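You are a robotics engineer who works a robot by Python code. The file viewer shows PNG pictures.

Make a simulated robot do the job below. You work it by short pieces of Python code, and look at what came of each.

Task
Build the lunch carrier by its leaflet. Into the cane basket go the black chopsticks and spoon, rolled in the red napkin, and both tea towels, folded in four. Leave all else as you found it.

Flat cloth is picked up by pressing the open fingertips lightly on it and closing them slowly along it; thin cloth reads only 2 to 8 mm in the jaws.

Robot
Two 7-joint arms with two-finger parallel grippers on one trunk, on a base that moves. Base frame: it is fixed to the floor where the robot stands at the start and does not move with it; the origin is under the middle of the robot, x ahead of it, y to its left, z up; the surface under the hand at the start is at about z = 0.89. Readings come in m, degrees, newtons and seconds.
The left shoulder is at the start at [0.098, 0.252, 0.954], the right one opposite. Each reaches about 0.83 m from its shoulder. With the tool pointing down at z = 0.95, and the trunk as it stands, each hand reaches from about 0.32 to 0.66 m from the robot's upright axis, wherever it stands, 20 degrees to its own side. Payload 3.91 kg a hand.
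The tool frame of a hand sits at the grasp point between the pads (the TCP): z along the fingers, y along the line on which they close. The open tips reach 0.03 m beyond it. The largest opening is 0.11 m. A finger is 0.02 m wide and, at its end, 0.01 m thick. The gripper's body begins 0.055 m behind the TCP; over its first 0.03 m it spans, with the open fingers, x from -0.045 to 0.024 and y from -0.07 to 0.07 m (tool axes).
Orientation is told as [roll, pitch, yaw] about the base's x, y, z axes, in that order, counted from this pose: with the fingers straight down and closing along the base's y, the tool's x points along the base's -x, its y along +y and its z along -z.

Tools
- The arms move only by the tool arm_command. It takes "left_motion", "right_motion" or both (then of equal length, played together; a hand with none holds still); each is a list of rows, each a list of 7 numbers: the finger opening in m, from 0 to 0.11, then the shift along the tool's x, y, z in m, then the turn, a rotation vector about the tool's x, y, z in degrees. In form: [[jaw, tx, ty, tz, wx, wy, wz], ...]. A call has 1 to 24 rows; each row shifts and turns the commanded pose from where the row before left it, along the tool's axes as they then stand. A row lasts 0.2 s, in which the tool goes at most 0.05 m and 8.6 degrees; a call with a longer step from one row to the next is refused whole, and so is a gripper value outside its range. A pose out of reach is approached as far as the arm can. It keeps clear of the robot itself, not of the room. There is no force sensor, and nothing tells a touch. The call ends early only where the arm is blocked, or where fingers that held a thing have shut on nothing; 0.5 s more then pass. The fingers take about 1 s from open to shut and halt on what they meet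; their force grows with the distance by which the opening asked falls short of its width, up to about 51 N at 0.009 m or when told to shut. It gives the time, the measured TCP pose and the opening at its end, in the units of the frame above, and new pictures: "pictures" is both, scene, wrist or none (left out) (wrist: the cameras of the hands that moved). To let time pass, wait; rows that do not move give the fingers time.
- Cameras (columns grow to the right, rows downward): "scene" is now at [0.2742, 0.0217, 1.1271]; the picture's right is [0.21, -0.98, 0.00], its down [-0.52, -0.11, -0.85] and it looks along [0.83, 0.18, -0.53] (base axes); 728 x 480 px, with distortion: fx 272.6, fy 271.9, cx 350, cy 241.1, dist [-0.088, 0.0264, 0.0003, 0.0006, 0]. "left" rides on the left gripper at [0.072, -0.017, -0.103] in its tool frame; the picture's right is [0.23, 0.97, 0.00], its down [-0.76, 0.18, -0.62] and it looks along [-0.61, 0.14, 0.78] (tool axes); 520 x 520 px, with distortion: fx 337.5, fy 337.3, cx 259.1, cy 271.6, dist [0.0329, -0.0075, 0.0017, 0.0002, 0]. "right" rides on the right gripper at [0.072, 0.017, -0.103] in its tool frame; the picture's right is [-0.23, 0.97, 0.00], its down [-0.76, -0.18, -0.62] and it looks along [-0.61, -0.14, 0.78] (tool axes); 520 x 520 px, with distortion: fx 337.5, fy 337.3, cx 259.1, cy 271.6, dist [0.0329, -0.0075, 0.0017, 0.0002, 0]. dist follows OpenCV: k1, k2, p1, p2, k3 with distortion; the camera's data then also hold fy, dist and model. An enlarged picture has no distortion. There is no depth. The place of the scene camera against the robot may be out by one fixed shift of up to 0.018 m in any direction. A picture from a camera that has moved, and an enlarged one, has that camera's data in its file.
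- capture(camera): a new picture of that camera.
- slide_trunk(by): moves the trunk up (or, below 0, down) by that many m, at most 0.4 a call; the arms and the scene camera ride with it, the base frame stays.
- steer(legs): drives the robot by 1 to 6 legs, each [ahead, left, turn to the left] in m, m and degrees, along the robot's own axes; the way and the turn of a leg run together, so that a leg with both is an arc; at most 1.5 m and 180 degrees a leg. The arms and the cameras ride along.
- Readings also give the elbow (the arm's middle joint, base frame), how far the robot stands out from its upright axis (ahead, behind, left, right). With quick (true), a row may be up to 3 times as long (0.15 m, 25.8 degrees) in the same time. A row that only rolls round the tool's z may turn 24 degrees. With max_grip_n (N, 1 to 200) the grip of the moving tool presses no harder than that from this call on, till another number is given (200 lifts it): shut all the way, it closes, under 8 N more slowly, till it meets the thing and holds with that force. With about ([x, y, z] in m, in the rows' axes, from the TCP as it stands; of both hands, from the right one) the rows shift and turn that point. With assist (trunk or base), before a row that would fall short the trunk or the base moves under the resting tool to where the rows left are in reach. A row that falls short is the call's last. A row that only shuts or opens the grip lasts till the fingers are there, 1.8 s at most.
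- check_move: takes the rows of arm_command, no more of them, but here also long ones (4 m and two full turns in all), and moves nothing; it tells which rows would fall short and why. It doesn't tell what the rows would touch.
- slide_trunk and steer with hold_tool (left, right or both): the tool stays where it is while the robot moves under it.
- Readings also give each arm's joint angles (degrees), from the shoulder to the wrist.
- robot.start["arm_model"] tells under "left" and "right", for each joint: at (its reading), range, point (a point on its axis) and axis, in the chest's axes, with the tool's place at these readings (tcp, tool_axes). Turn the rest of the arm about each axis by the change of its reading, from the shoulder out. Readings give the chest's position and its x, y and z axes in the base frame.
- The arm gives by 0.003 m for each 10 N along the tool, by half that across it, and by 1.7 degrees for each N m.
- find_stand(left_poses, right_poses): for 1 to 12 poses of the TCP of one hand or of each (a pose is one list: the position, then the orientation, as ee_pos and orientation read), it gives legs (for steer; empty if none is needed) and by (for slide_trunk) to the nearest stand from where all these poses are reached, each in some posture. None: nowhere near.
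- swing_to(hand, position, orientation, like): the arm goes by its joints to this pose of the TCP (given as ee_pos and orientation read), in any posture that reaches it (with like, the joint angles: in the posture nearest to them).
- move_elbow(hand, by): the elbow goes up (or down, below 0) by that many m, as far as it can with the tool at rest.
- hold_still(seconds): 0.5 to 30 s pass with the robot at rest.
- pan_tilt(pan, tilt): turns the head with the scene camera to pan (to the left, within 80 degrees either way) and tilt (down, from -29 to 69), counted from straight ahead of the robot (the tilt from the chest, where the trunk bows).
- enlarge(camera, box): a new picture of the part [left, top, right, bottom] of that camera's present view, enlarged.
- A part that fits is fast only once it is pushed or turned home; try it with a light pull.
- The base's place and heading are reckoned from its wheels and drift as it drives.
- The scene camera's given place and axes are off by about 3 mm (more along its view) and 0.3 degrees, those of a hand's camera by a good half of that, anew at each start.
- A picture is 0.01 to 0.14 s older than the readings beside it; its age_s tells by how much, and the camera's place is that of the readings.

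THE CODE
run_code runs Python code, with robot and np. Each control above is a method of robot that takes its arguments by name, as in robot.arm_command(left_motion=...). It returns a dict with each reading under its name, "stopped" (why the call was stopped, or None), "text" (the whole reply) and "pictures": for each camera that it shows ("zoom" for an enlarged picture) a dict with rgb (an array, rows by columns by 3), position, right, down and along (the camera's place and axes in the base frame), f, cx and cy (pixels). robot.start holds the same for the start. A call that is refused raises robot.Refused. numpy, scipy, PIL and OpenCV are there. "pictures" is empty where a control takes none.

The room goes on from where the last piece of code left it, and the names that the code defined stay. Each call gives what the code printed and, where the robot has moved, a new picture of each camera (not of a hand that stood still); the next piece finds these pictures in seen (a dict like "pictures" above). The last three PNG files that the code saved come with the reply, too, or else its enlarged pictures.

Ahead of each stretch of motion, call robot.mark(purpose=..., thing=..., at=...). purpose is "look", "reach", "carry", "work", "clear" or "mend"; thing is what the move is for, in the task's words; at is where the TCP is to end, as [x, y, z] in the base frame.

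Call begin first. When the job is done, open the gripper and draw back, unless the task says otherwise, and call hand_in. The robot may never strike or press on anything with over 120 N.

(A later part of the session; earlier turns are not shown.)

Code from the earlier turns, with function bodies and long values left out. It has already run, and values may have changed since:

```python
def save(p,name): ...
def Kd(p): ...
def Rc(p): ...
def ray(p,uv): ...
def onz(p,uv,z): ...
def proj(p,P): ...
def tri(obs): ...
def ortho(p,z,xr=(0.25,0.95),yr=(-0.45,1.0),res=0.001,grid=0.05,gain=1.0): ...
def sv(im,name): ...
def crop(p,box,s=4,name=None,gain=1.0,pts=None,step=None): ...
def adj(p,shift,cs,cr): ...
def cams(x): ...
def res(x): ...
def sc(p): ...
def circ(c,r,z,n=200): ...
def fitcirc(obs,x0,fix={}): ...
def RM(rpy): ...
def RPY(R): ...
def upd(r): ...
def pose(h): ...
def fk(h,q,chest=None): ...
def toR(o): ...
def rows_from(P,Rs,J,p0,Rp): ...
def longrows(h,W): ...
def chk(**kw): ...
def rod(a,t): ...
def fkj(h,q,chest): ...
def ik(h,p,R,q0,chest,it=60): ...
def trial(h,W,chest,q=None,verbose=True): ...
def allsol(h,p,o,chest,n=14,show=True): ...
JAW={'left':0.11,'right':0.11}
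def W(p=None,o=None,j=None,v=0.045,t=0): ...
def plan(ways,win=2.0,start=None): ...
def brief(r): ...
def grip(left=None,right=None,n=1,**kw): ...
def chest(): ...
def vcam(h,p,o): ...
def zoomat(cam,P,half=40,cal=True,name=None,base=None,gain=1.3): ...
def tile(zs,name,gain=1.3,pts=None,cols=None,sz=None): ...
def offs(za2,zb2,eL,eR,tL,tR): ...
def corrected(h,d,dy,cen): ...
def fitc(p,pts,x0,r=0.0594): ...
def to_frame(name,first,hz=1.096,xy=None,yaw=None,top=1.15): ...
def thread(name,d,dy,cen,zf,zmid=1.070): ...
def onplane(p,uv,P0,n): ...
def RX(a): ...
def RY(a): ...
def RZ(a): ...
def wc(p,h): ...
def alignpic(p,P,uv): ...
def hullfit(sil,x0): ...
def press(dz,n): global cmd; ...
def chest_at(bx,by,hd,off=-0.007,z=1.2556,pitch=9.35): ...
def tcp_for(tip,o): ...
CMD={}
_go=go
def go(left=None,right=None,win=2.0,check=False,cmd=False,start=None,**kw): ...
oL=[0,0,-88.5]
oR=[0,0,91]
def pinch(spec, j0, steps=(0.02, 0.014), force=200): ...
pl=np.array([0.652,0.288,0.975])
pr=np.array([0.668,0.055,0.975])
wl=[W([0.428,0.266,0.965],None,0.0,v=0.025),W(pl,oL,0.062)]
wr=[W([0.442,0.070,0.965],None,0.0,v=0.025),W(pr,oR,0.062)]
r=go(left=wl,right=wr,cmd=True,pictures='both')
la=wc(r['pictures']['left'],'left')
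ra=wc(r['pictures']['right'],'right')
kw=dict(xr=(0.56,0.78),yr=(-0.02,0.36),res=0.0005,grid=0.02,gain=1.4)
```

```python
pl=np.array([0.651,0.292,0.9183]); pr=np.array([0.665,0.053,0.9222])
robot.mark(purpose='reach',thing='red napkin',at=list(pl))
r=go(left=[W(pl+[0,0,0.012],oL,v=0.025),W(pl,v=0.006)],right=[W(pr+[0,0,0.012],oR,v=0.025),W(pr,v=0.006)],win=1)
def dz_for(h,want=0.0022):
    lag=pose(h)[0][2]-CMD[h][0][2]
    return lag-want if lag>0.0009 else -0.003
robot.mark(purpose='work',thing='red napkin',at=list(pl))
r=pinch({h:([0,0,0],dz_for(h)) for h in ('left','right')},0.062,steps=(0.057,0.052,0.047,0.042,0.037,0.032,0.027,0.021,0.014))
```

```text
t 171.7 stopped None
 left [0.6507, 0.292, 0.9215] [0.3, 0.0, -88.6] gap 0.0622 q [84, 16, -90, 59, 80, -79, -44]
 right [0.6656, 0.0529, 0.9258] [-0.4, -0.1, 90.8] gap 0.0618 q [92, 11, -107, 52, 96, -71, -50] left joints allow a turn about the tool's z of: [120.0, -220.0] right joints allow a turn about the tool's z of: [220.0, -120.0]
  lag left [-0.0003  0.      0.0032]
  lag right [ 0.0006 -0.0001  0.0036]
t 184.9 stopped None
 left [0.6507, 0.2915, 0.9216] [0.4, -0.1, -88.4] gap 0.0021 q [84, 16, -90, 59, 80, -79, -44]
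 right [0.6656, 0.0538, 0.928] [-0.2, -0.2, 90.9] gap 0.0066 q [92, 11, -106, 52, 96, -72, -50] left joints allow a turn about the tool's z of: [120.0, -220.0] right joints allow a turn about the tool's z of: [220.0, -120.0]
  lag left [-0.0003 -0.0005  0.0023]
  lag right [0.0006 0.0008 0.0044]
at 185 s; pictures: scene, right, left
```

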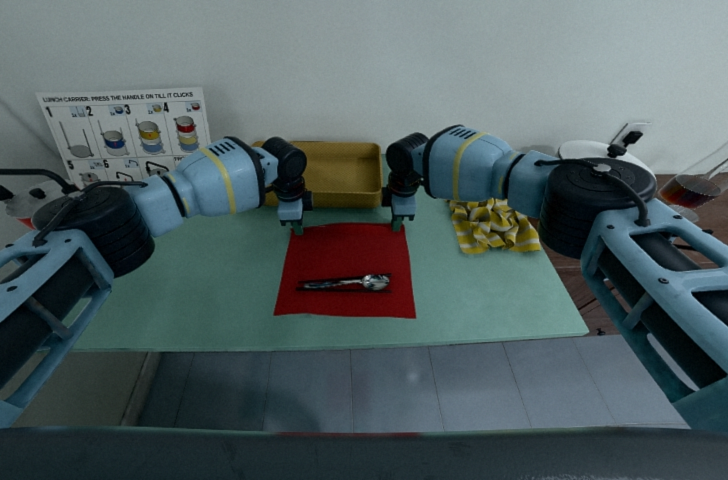

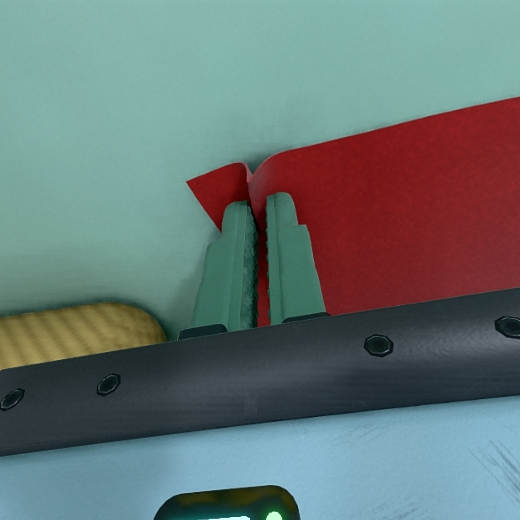

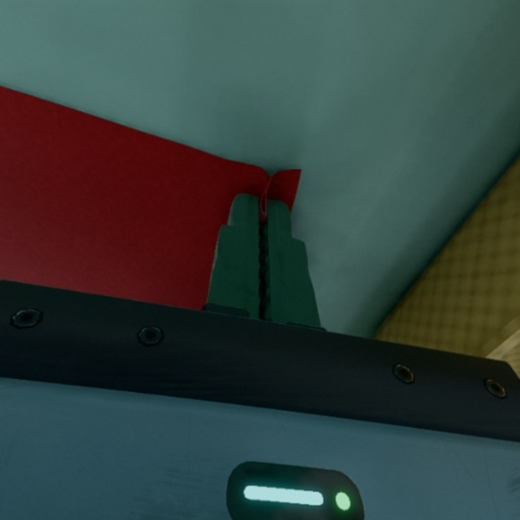

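```python
s9=sc(seen['scene']); zs=zoomat('scene',[0.52,0.17,0.9],70)
sv(ortho(zs,0.895,xr=(0.34,0.72),yr=(-0.02,0.36),res=0.0005,grid=0.02,gain=1.8),'o1.png')
def oT(h,tilt,yaw=None):
    # tilt>0: fingers point toward +X (wrist toward the robot)
    return RY(-tilt)@RM([0,0,yaw if yaw is not None else (-88.5 if h=='left' else 91)])
def WT(tip,o,j=None,v=0.03,t=0): return W(tcp_for(tip,o),o,j,v,t)
def arc(h,dx,y):
    z0=0.891 if h=='left' else 0.895
    pts=[(0.645,0.02,0),(0.625,0.062,0),(0.585,0.10,0),(0.53,0.12,5),(0.47,0.112,12),(0.42,0.075,18),(0.393,0.035,22),(0.385,0.022,22)]
    return [WT([x+dx,y,z0+z],oT(h,t),v=0.022) for x,z,t in pts]
wl=arc('left',0,0.288); wr=arc('right',0.014,0.053)
_=go(left=wl,right=wr,check=True,cmd=True)
```

```text
20 rows; every row is in reach
at 185 s; pictures: scene, o1.png
```

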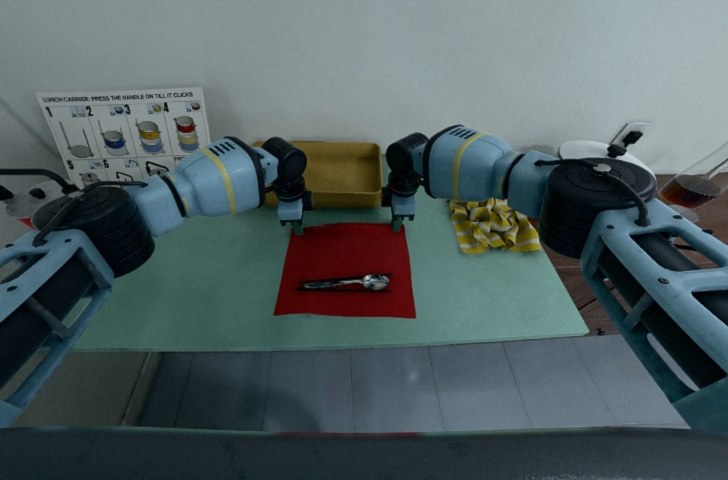

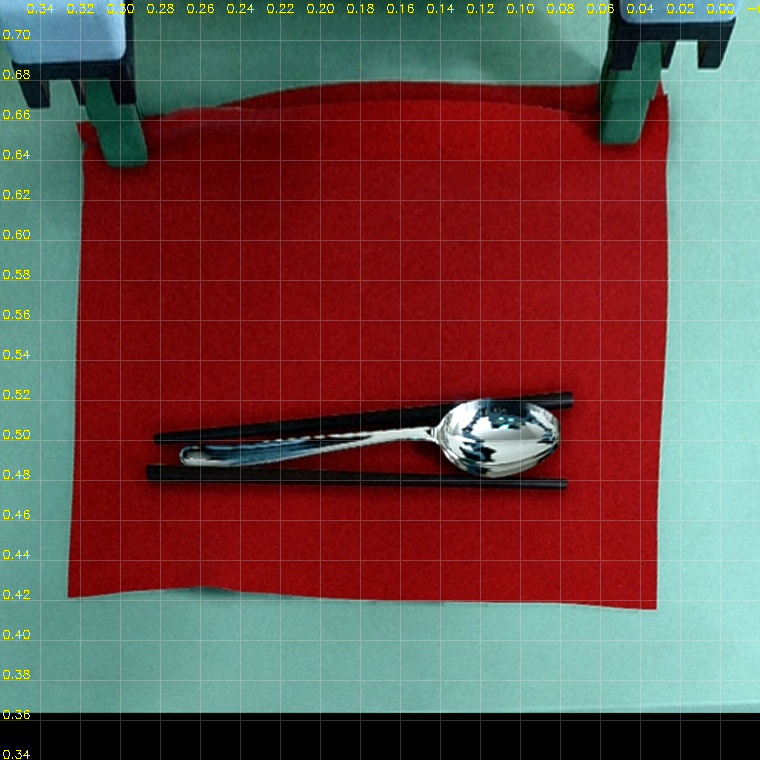

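```python
def arc(h,dx,y):
    z0=0.891 if h=='left' else 0.895
    pts=[(0.645,0.022,0),(0.622,0.065,0),(0.58,0.105,0),(0.52,0.128,5),(0.455,0.12,12),(0.405,0.08,18),(0.378,0.04,20),(0.372,0.022,20)]
    return [WT([x+dx,y,z0+z],oT(h,t),v=0.022) for x,z,t in pts]
wl=arc('left',0,0.291); wr=arc('right',0.017,0.053)
_=go(left=wl,right=wr,check=True,cmd=True)
robot.mark(purpose='work',thing='red napkin',at=list(wl[-1]['p']))
r=go(left=wl,right=wr,cmd=True,pictures='both')
zs=zoomat('scene',[0.45,0.17,0.9],80,name='c1.png',gain=1.8)
```

```text
21 rows; every row is in reach
t 189.6 stopped None
 left [0.3615, 0.2908, 0.9394] [20.0, -0.7, -88.7] gap 0.0021 q [80, 35, -105, 140, 42, -92, 21]
 right [0.3792, 0.0536, 0.9447] [-20.0, 0.7, 91.0] gap 0.0018 q [101, 28, -122, 138, 48, -78, 28] left joints allow a turn about the tool's z of: [230.0, -190.0] right joints allow a turn about the tool's z of: [190.0, -220.0]
  lag left [-0.0002 -0.0002 -0.0018]
  lag right [ 0.0005  0.0006 -0.0005]
at 190 s; pictures: scene, right, left, c1.png
```

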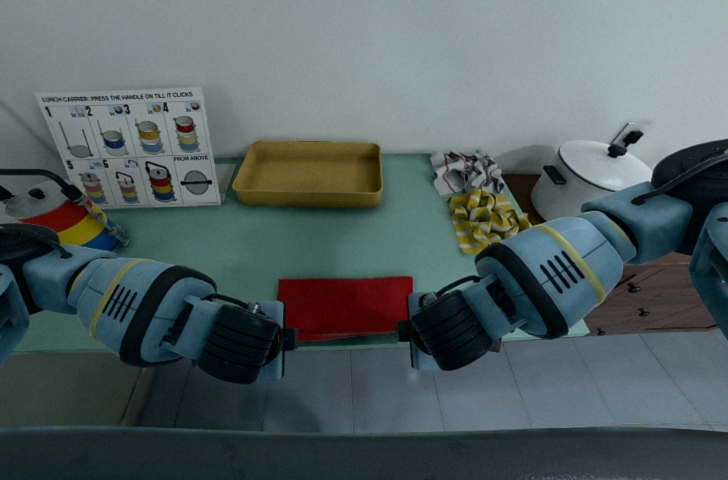

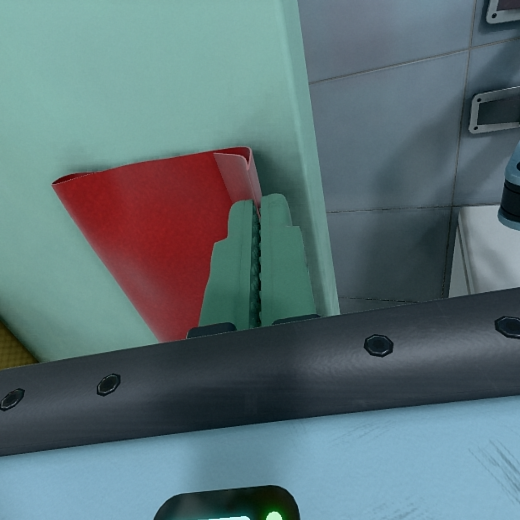

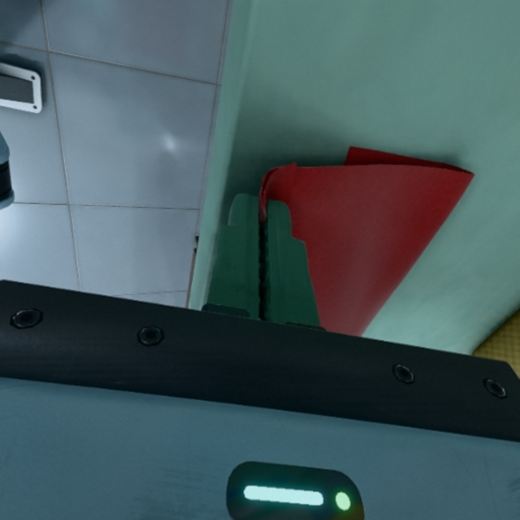

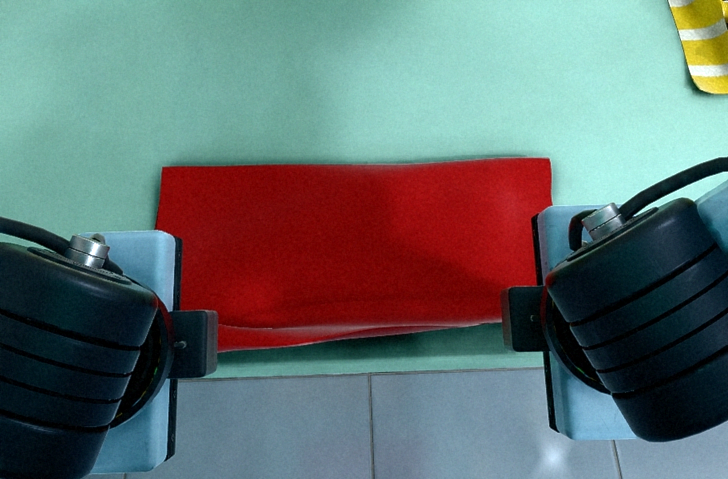

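```python
robot.mark(purpose='clear',thing='red napkin',at=[0.44,0.29,1.0])
wl=[WT([0.369,0.291,0.907],oT('left',20),0.03,v=0.01,t=2),WT([0.365,0.293,0.94],oT('left',15),0.04),W([0.45,0.30,1.0],oL,0.06)]
wr=[WT([0.386,0.053,0.911],oT('right',20),0.03,v=0.01,t=2),WT([0.382,0.051,0.944],oT('right',15),0.04),W([0.46,0.045,1.0],oR,0.06)]
r=go(left=wl,right=wr,cmd=True,pictures='both',win=1.5)
la=wc(r['pictures']['left'],'left'); ra=wc(r['pictures']['right'],'right')
zs=zoomat('scene',[0.45,0.17,0.9],80)
kw=dict(xr=(0.32,0.58),yr=(-0.02,0.36),res=0.0005,grid=0.02,gain=1.4)
sv(np.hstack([ortho(la,0.895,**kw),ortho(ra,0.899,**kw)]),'o1.png'); kw['gain']=2.0; sv(ortho(zs,0.898,**kw),'o2.png')
```

```text
t 191.4 stopped None
 left [0.4497, 0.2996, 0.9987] [-0.1, 0.0, -88.6] gap 0.0603 q [91, 37, -92, 118, 81, -86, -6]
 right [0.4606, 0.0458, 1.0002] [0.1, 0.2, 90.8] gap 0.06 q [109, 32, -113, 116, 90, -71, -10] left joints allow a turn about the tool's z of: [160.0, -180.0] right joints allow a turn about the tool's z of: [180.0, -160.0]
  lag left [-0.0003 -0.0004 -0.0013]
  lag right [0.0006 0.0008 0.0002]
at 191 s; pictures: scene, right, left, o1.png, o2.png
```

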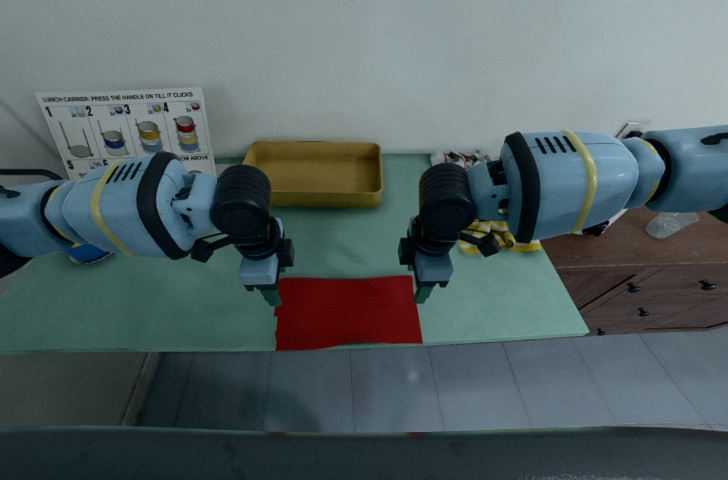

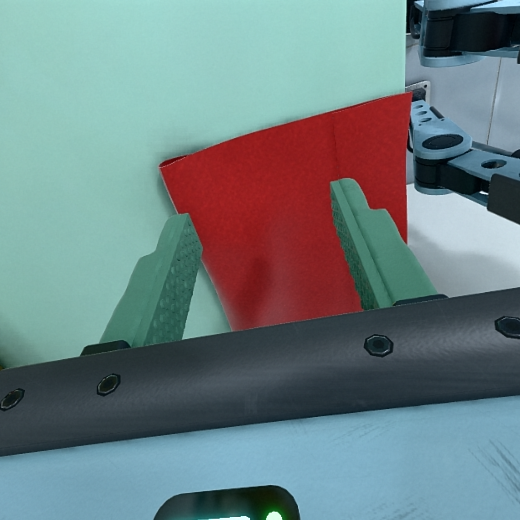

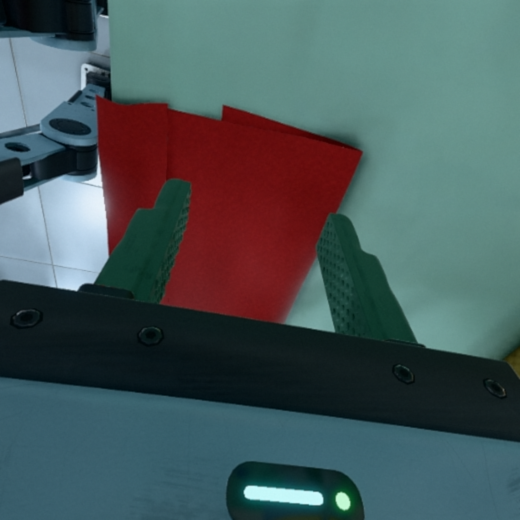

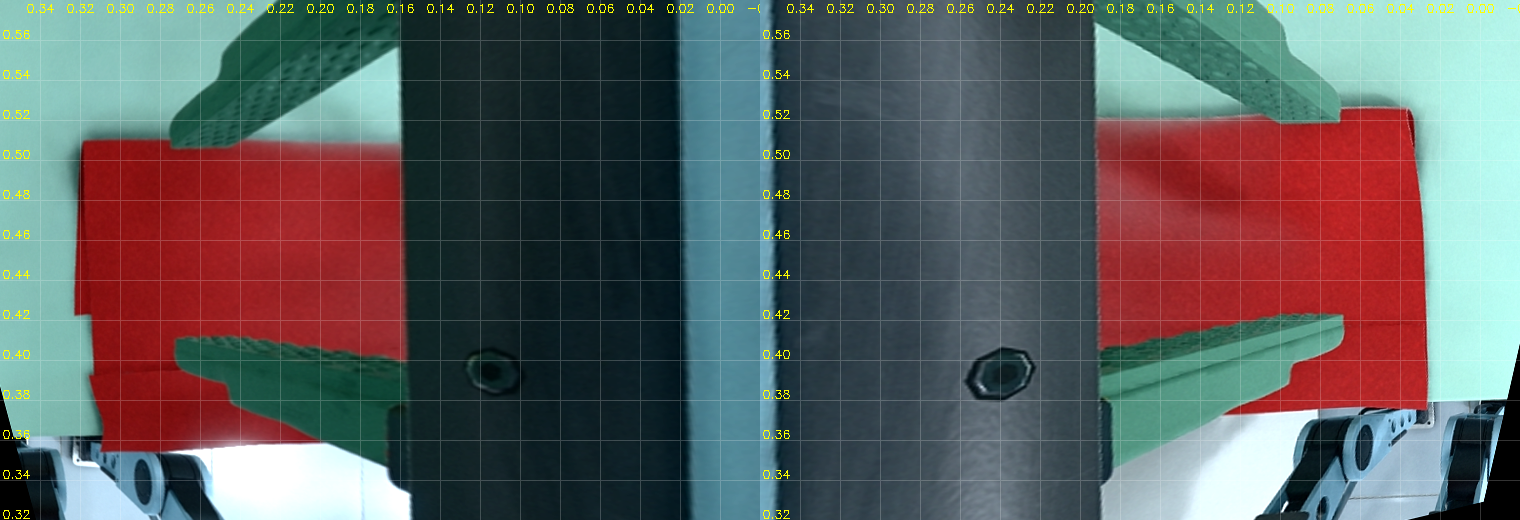

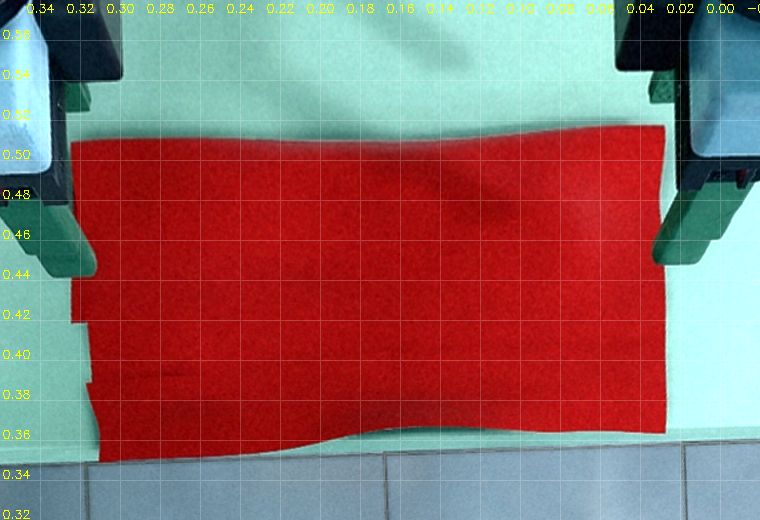

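```python
oRl=RX(15)@RM(oR)
pl=np.array([0.490,0.238,0.9213]); pr=tcp_for([0.496,0.108,0.898],oRl)
wl=[W(pl+[0,0.005,0.03],oL,0.056,v=0.03),W(pl+[0,0,0.01],v=0.015),W(pl,v=0.006)]
wr=[W(pr+[0,-0.005,0.03],oRl,0.074,v=0.03),W(pr+[0,0,0.01],v=0.015),W(pr,v=0.006)]
_=go(left=wl,right=wr,check=True)
robot.mark(purpose='reach',thing='cutlery in the red napkin',at=list(pl))
r=go(left=wl,right=wr,win=1.5,pictures='wrist')
```

```text
8 rows; every row is in reach
t 193.2 stopped None
 left [0.4911, 0.2385, 0.9212] [0.1, 0.0, -88.6] gap 0.0573 q [84, 24, -96, 100, 74, -81, -10]
 right [0.4957, 0.0999, 0.9275] [-0.4, -14.9, 91.1] gap 0.0731 q [96, 29, -111, 103, 86, -54, -17] left joints allow a turn about the tool's z of: [160.0, -200.0] right joints allow a turn about the tool's z of: [190.0, -150.0]
  lag left [ 0.0011  0.0005 -0.0001]
  lag right [-0.0003 -0.0003  0.0005]
at 193 s; pictures: scene, right, left
```

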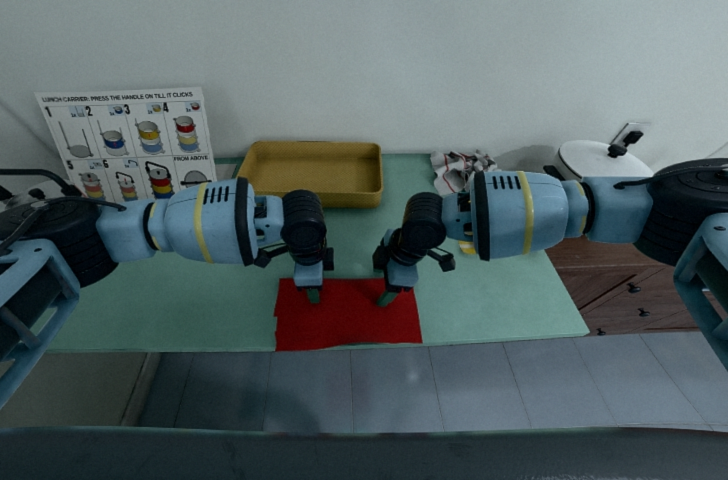

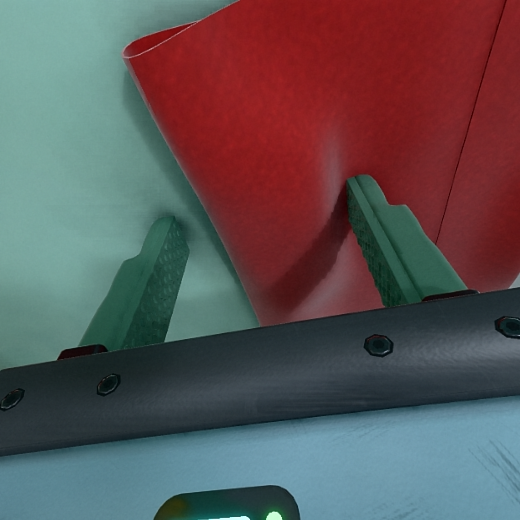

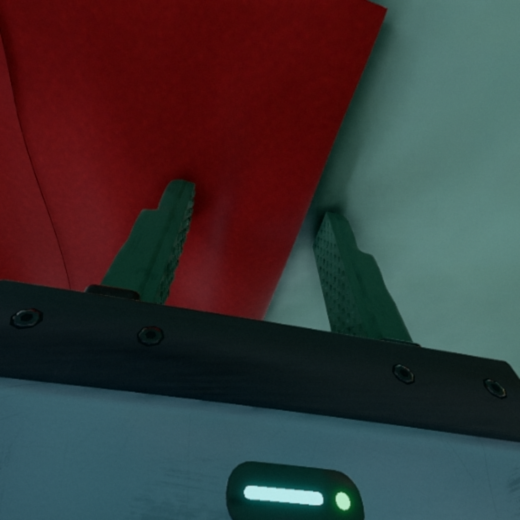

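```python
robot.mark(purpose='work',thing='cutlery in the red napkin',at=list(pl))
r=go(left=[W(pl+[0,0,-0.0012],None,0.04,t=2),W(pl+[0,0,-0.0013],None,0.02,t=3)],right=[W(pr+[0,0,-0.0004],None,0.06,t=2),W(pr+[0,0,-0.0005],None,0.045,t=3)],cmd=True,win=1,max_grip_n=15)
r=grip(left=0,right=0,pictures='wrist')
zs=zoomat('scene',[0.47,0.17,0.9],70,name='c1.png',gain=1.8)
```

```text
t 196.9 stopped None
 left [0.4878, 0.2386, 0.9212] [0.1, -0.2, -88.4] gap 0.0217 q [84, 24, -96, 100, 74, -81, -10]
 right [0.4949, 0.1003, 0.9274] [-0.2, -15.1, 91.0] gap 0.0445 q [96, 29, -111, 103, 86, -54, -17] left joints allow a turn about the tool's z of: [160.0, -200.0] right joints allow a turn about the tool's z of: [190.0, -150.0]
  lag left [-0.0022  0.0006  0.0012]
  lag right [-0.0011  0.0001  0.0009]
t 199.7 stopped stopped in row 1 (right hand): the held thing left the tool; the commanded pose is now the measured one
 left [0.4904, 0.2374, 0.922] [0.1, 0.0, -88.8] gap 0.0106 q [84, 24, -96, 100, 74, -81, -10]
 right [0.4995, 0.1009, 0.928] [-0.9, -15.1, 91.5] gap 0.0187 q [96, 29, -111, 103, 86, -54, -18] left joints allow a turn about the tool's z of: [160.0, -200.0] right joints allow a turn about the tool's z of: [190.0, -150.0] stopped in row 1 (right hand): the held thing left the tool; the commanded pose is now the measured one
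at 201 s; pictures: scene, right, left, c1.png
```

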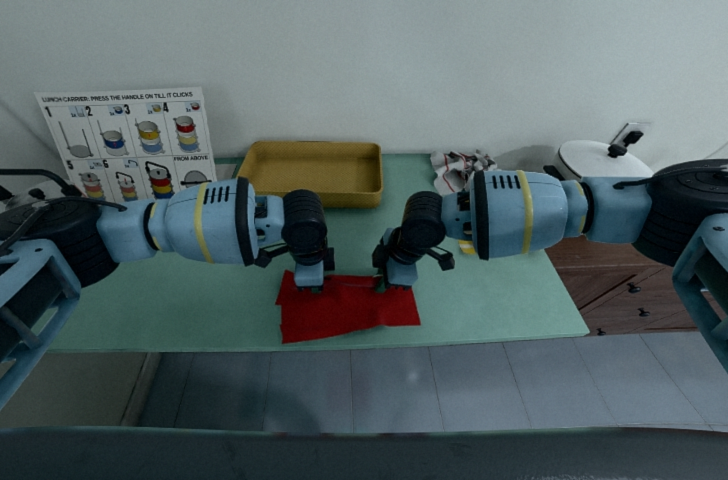

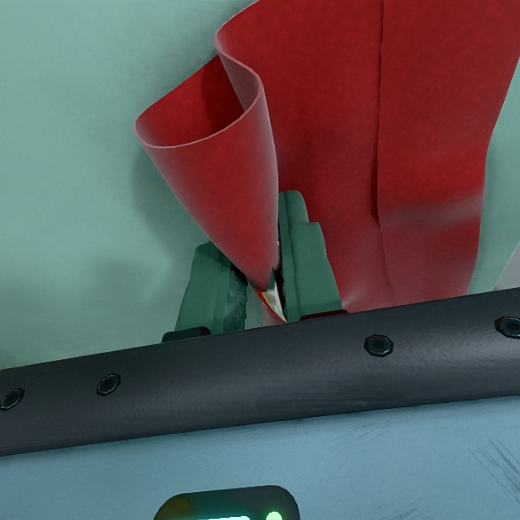

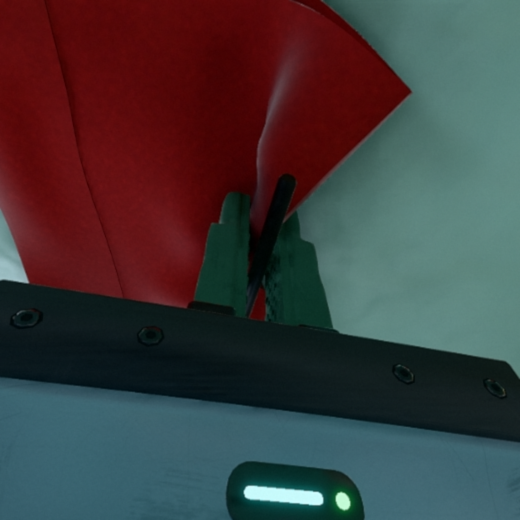

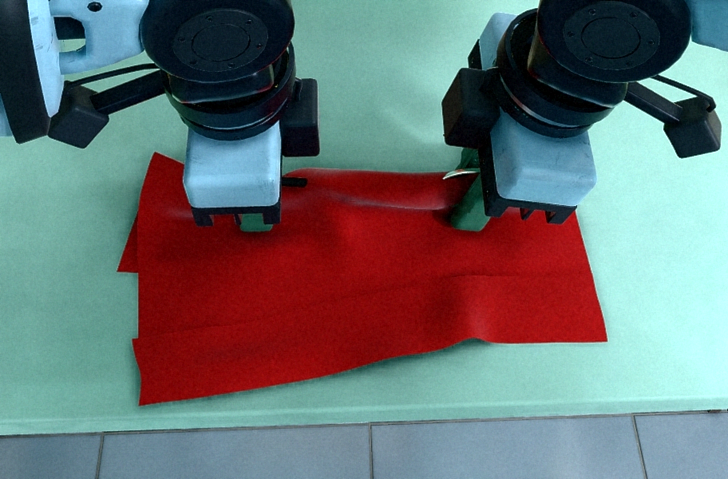

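```python
z1=robot.enlarge(camera='left',box=[170,130,370,330])['pictures']['zoom']; z2=robot.enlarge(camera='right',box=[160,140,360,340])['pictures']['zoom']
tile([z1,z2],'c1.png',2.0)
z3=zoomat('scene',[0.49,0.17,0.9],35,name='c2.png',gain=2.2)
```

```text
at 201 s; pictures: c1.png, c2.png
```

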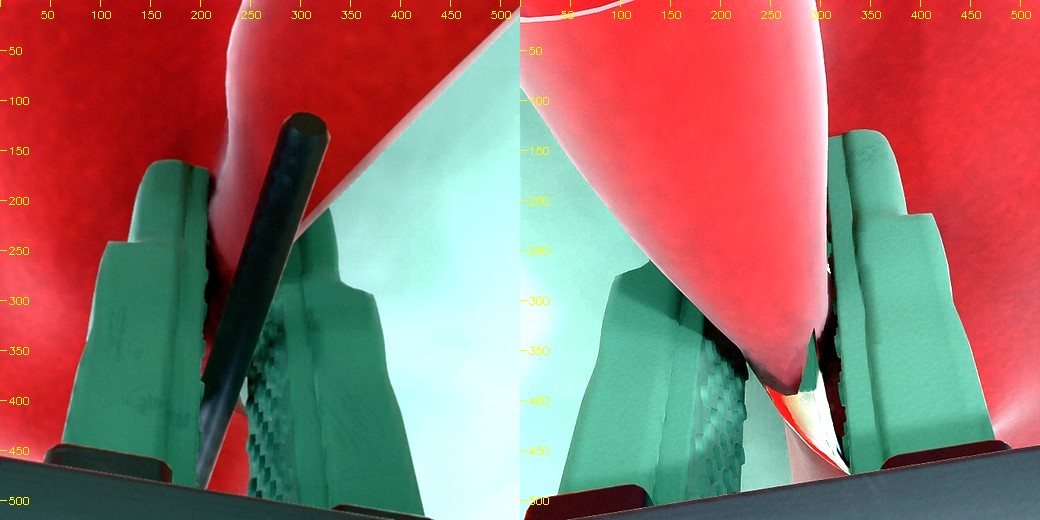

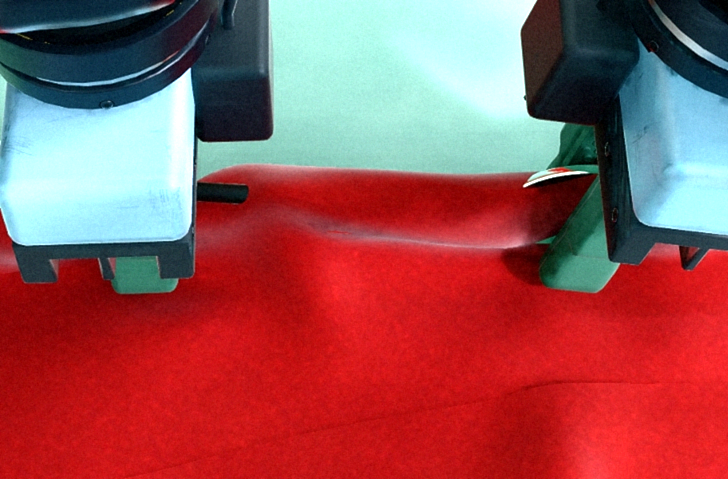

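```python
for h in ('left','right'): CMD[h]=pose(h)
JAW['left']=0.0106; JAW['right']=0.0187
pl,pr=pose('left')[0],pose('right')[0]
robot.mark(purpose='mend',thing='cutlery in the red napkin',at=[0.47,0.31,1.01])
wl=[W(pl+[0,0,0.002],None,0.04,t=3),W(pl+[0,0.005,0.04],None,0.05,v=0.02),W([0.47,0.31,1.01],oL,0.06)]
wr=[W(pr+[0,0,0.002],None,0.055,t=3),W(pr+[0,-0.01,0.04],None,0.06,v=0.02),W([0.48,0.03,1.01],oR,0.06)]
r=go(left=wl,right=wr,cmd=True,pictures='both',max_grip_n=200)
zs=zoomat('scene',[0.47,0.17,0.9],60,name='c1.png',gain=2.0)
```

```text
t 208.8 stopped None
 left [0.4688, 0.3103, 1.0094] [0.2, -0.1, -88.2] gap 0.0587 q [90, 38, -90, 116, 82, -88, -10]
 right [0.4788, 0.0296, 1.0099] [0.0, -0.1, 90.8] gap 0.0604 q [109, 35, -112, 113, 92, -72, -14] left joints allow a turn about the tool's z of: [160.0, -180.0] right joints allow a turn about the tool's z of: [190.0, -150.0]
  lag left [-0.0012  0.0003 -0.0006]
  lag right [-0.0012 -0.0004 -0.0001]
at 209 s; pictures: scene, right, left, c1.png
```

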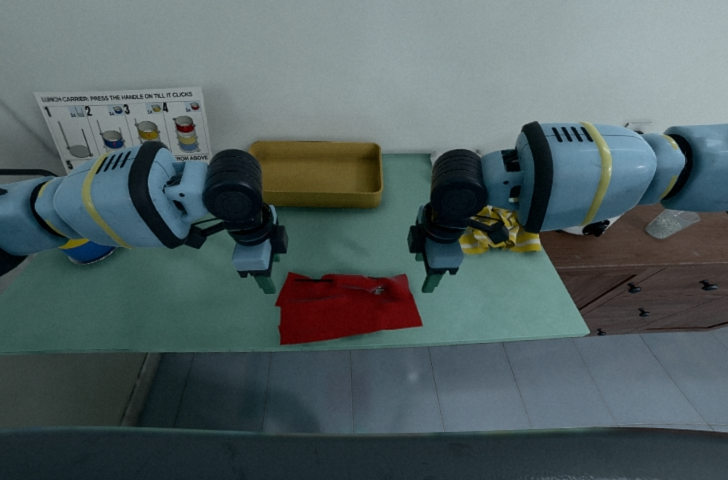

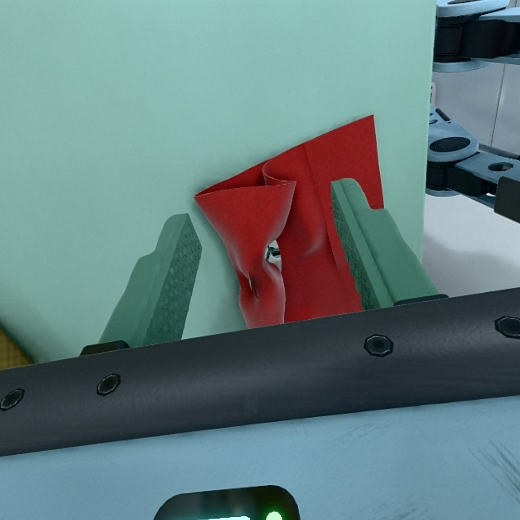

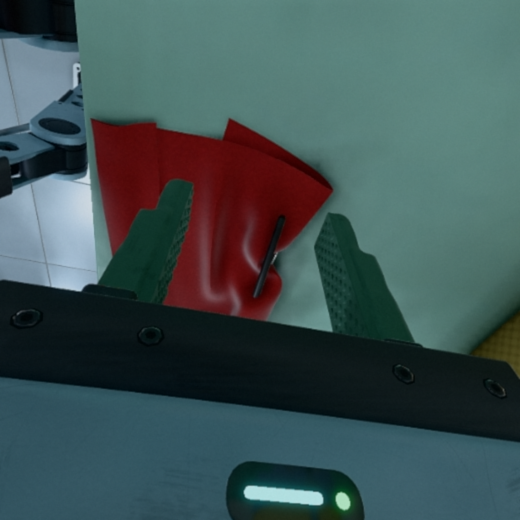

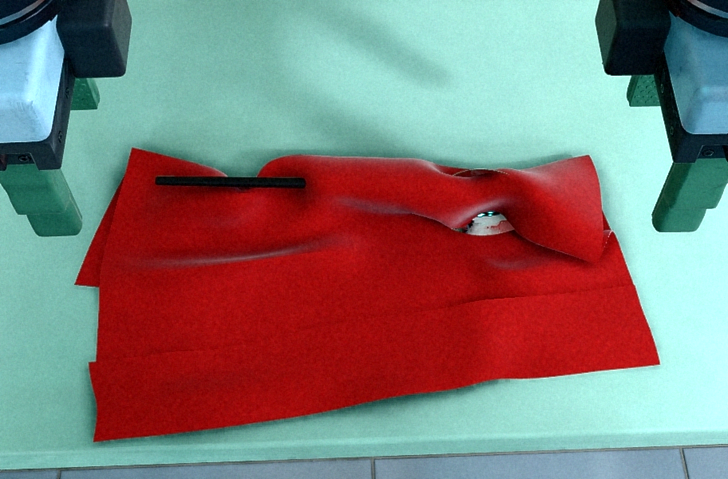

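```python
la=wc(seen['left'],'left'); ra=wc(seen['right'],'right')
kw=dict(xr=(0.34,0.56),yr=(-0.02,0.36),res=0.0005,grid=0.02,gain=1.5)
sv(np.hstack([ortho(la,0.893,**kw),ortho(ra,0.897,**kw)]),'o1.png'); kw['gain']=2.0; kw['res']=0.0003; sv(ortho(zs,0.894,**kw),'o2.png')
z1=robot.enlarge(camera='left',box=[80,100,340,340])['pictures']['zoom']; z2=robot.enlarge(camera='right',box=[180,100,400,330])['pictures']['zoom']
tile([z1,z2],'c1.png',1.7)
```

```text
at 209 s; pictures: o1.png, o2.png, c1.png
```

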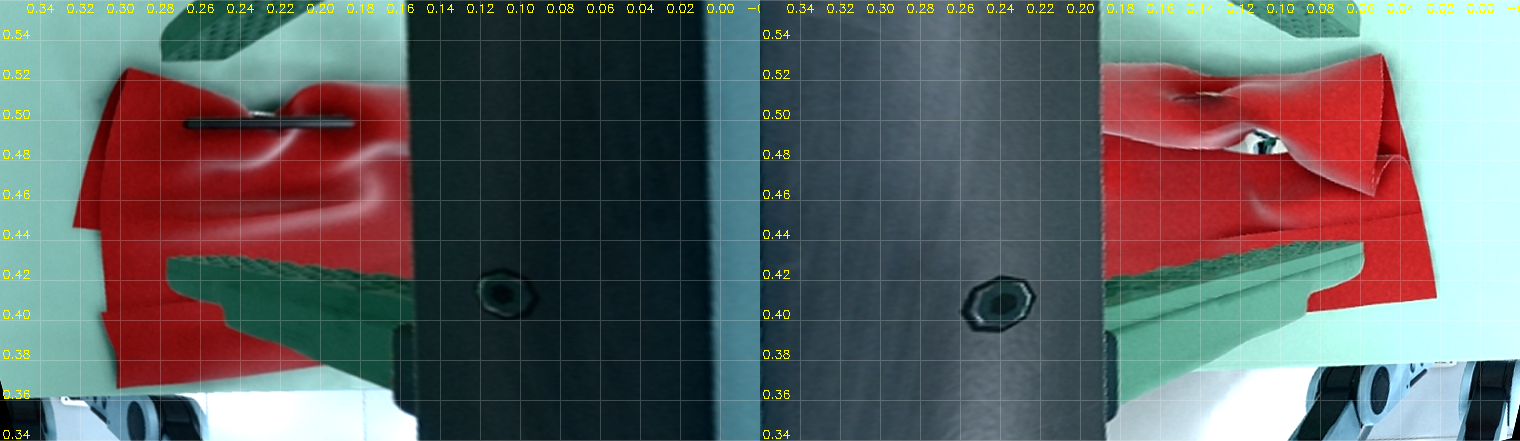

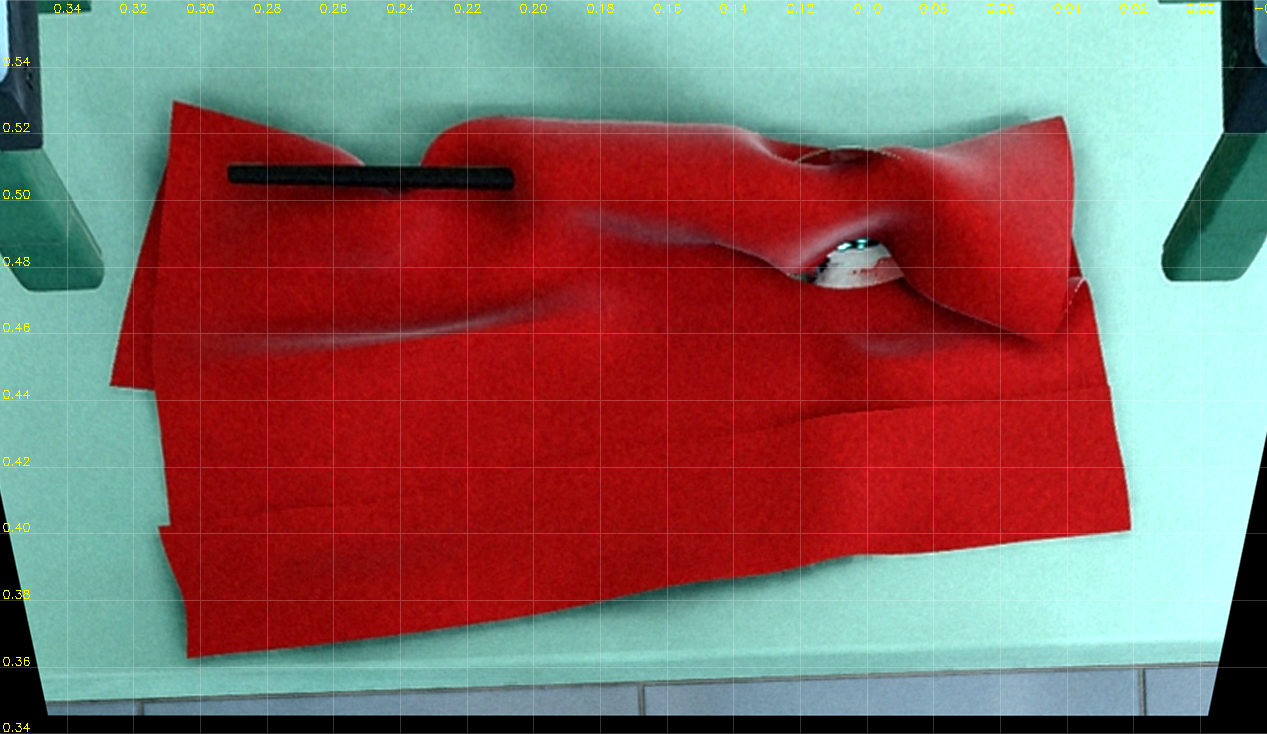

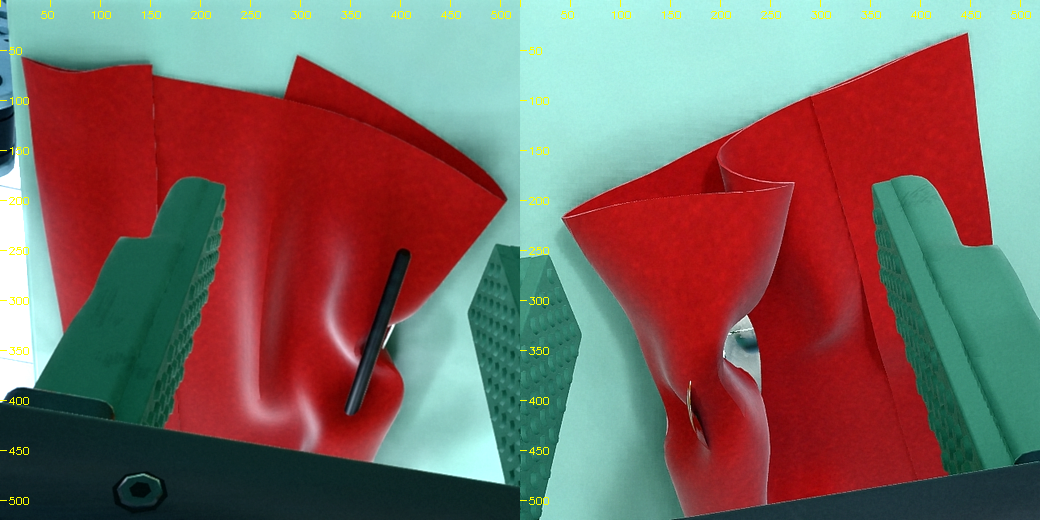

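```python
def pinch(spec,j0,force=200,step=0.005,pictures='wrist'):
    # spec: hand -> (world shift of the TCP over the whole closing, dz at the first row)
    n=int(np.ceil((j0-0.014)/step)); js=list(np.linspace(j0,0.014,n+1))+[0.0]; M={}
    for h,(sh,dz) in spec.items():
        p,R=CMD[h]; sh=np.array(sh,float); rows=[]; tot=np.zeros(3)
        for k in range(1,len(js)):
            d=sh*(js[k-1]-js[k])/j0+(np.array([0,0,dz]) if k==1 else 0)
            rows.append([float(js[k])]+list(map(float,R.T@d))+[0,0,0])
        rows.append([0.0]+[0]*6); rows.append([0.0]+[0]*6)
        M[h+'_motion']=rows; CMD[h]=(p+sh+[0,0,dz],R); JAW[h]=0.0
    r=upd(robot.arm_command(**M,max_grip_n=force,pictures=pictures)); brief(r)
    for h in spec:
        if r['stopped']: CMD[h]=pose(h)
        print('  lag',h,(pose(h)[0]-CMD[h][0]).round(4))
    return r
pl=np.array([0.403,0.280,0.9195]); pr=np.array([0.446,0.052,0.9238])
robot.mark(purpose='mend',thing='red napkin',at=list(pl))
r=go(left=[W(pl+[0,0,0.014],oL,0.054,v=0.03),W(pl,v=0.006)],right=[W(pr+[0,0,0.014],oR,0.054,v=0.03),W(pr,v=0.006)],win=1.5)
r=pinch({h:([0.022,0,0],dz_for(h)) for h in ('left','right')},0.054)
```

```text
t 210.9 stopped None
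 left [0.4033, 0.2803, 0.9214] [0.0, -0.2, -88.7] gap 0.0526 q [81, 34, -98, 121, 68, -83, 1]
 right [0.4456, 0.0524, 0.9267] [-0.3, -0.3, 90.9] gap 0.0544 q [100, 30, -117, 114, 80, -65, -5] left joints allow a turn about the tool's z of: [180.0, -190.0] right joints allow a turn about the tool's z of: [180.0, -160.0]
  lag left [0.0003 0.0003 0.0019]
  lag right [-0.0004  0.0004  0.0029]
t 213.4 stopped None
 left [0.4242, 0.2793, 0.9213] [-0.2, 0.1, -88.7] gap 0.0022 q [81, 33, -97, 117, 70, -83, -2]
 right [0.4669, 0.0529, 0.927] [0.2, -0.2, 91.2] gap 0.0016 q [100, 29, -116, 110, 82, -66, -10] left joints allow a turn about the tool's z of: [170.0, -190.0] right joints allow a turn about the tool's z of: [180.0, -160.0]
  lag left [-0.0008 -0.0007  0.0021]
  lag right [-0.0011  0.0009  0.0025]
at 213 s; pictures: scene, right, left
```

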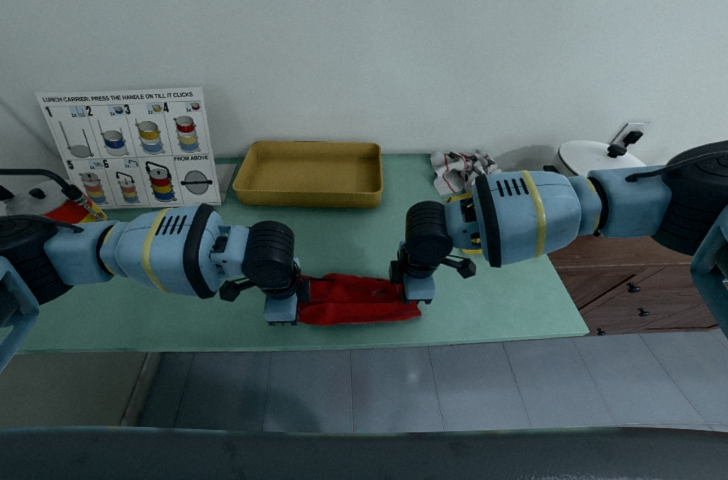

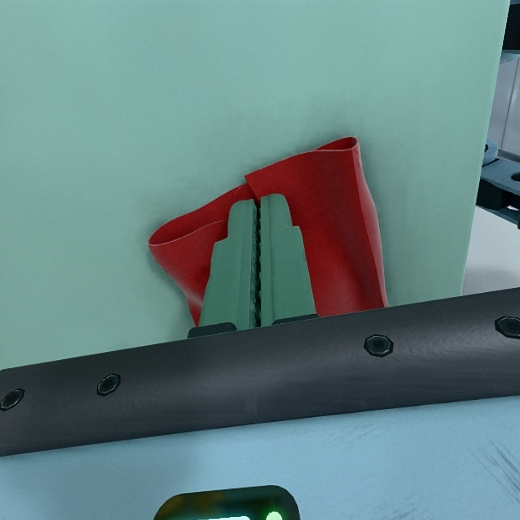

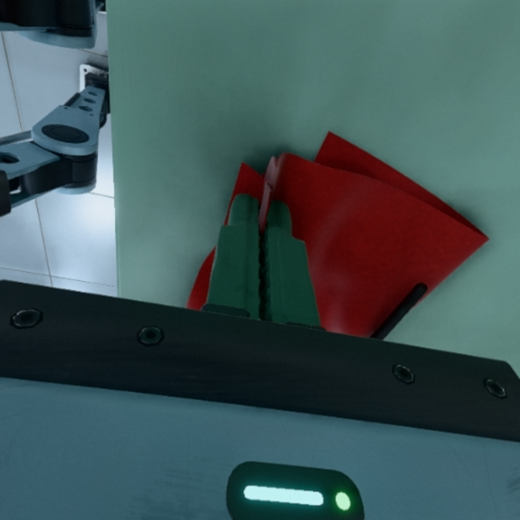

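```python
robot.mark(purpose='mend',thing='red napkin',at=[0.53,0.28,1.02])
wl=[W([0.435,0.28,0.96],v=0.02),W([0.52,0.28,1.01],v=0.025)]
wr=[W([0.475,0.052,0.965],v=0.02),W([0.535,0.05,1.02],v=0.025)]
r=go(left=wl,right=wr,cmd=True,pictures='both')
zs=zoomat('scene',[0.49,0.17,0.92],65,name='c1.png',gain=2.2)
```

```text
t 215.6 stopped None
 left [0.5202, 0.2794, 1.0106] [-0.2, 0.2, -88.6] gap 0.0021 q [91, 30, -89, 102, 83, -89, -16]
 right [0.5348, 0.0507, 1.0207] [0.2, 0.0, 91.1] gap 0.0016 q [108, 28, -109, 99, 96, -74, -23] left joints allow a turn about the tool's z of: [150.0, -190.0] right joints allow a turn about the tool's z of: [210.0, -150.0]
  lag left [ 0.0002 -0.0006  0.0006]
  lag right [-0.0002  0.0007  0.0007]
at 217 s; pictures: scene, right, left, c1.png
```

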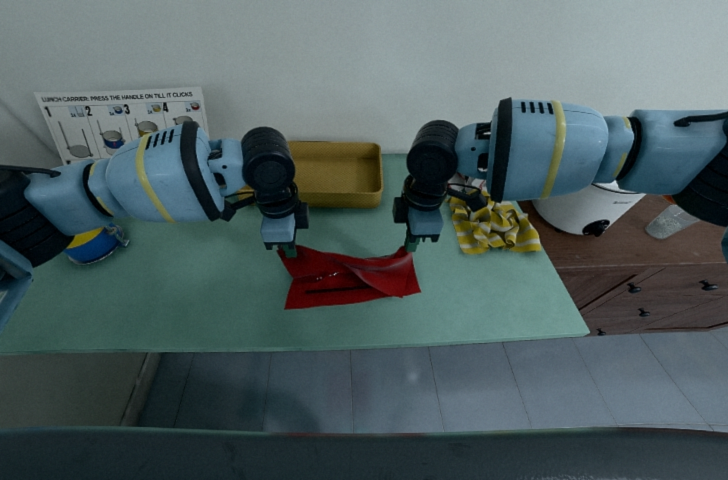

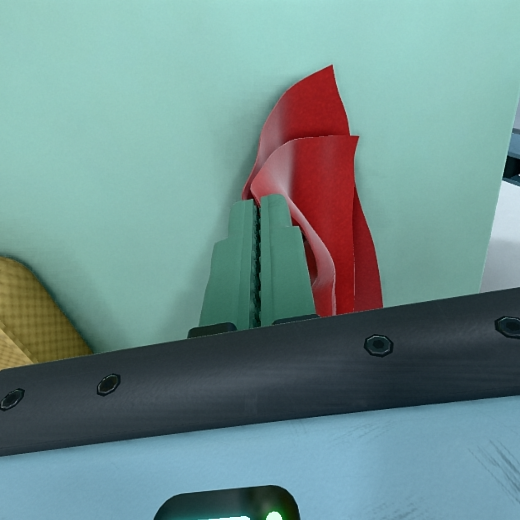

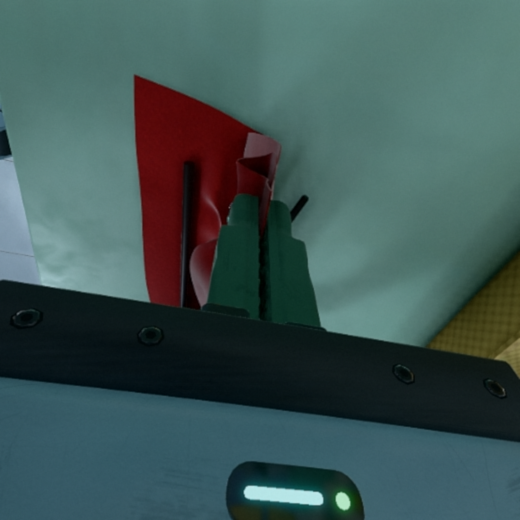

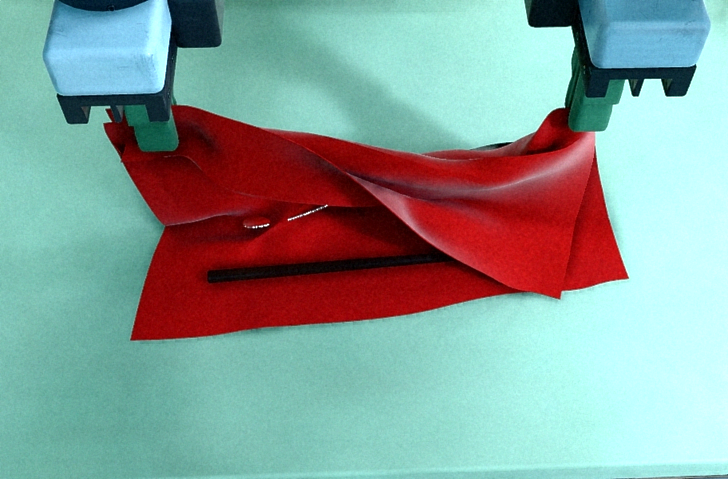

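```python
robot.mark(purpose='mend',thing='red napkin',at=[0.635,0.28,0.94])
wl=[W([0.58,0.282,0.995],v=0.02),W([0.625,0.284,0.955],v=0.02),W([0.635,0.285,0.938],v=0.012)]
wr=[W([0.585,0.048,1.0],v=0.02),W([0.62,0.046,0.96],v=0.02),W([0.63,0.045,0.943],v=0.012)]
r=go(left=wl,right=wr,cmd=True,pictures='both')
zs=zoomat('scene',[0.53,0.17,0.9],65,name='c1.png',gain=2.2)
```

```text
t 220.1 stopped None
 left [0.635, 0.2844, 0.9374] [-0.2, 0.3, -88.6] gap 0.0022 q [86, 17, -91, 66, 81, -81, -39]
 right [0.6294, 0.0454, 0.9427] [0.1, 0.0, 91.0] gap 0.0016 q [97, 18, -109, 69, 96, -71, -41] left joints allow a turn about the tool's z of: [130.0, -210.0] right joints allow a turn about the tool's z of: [210.0, -130.0]
  lag left [ 0.     -0.0006 -0.0006]
  lag right [-0.0006  0.0004 -0.0003]
at 220 s; pictures: scene, right, left, c1.png
```

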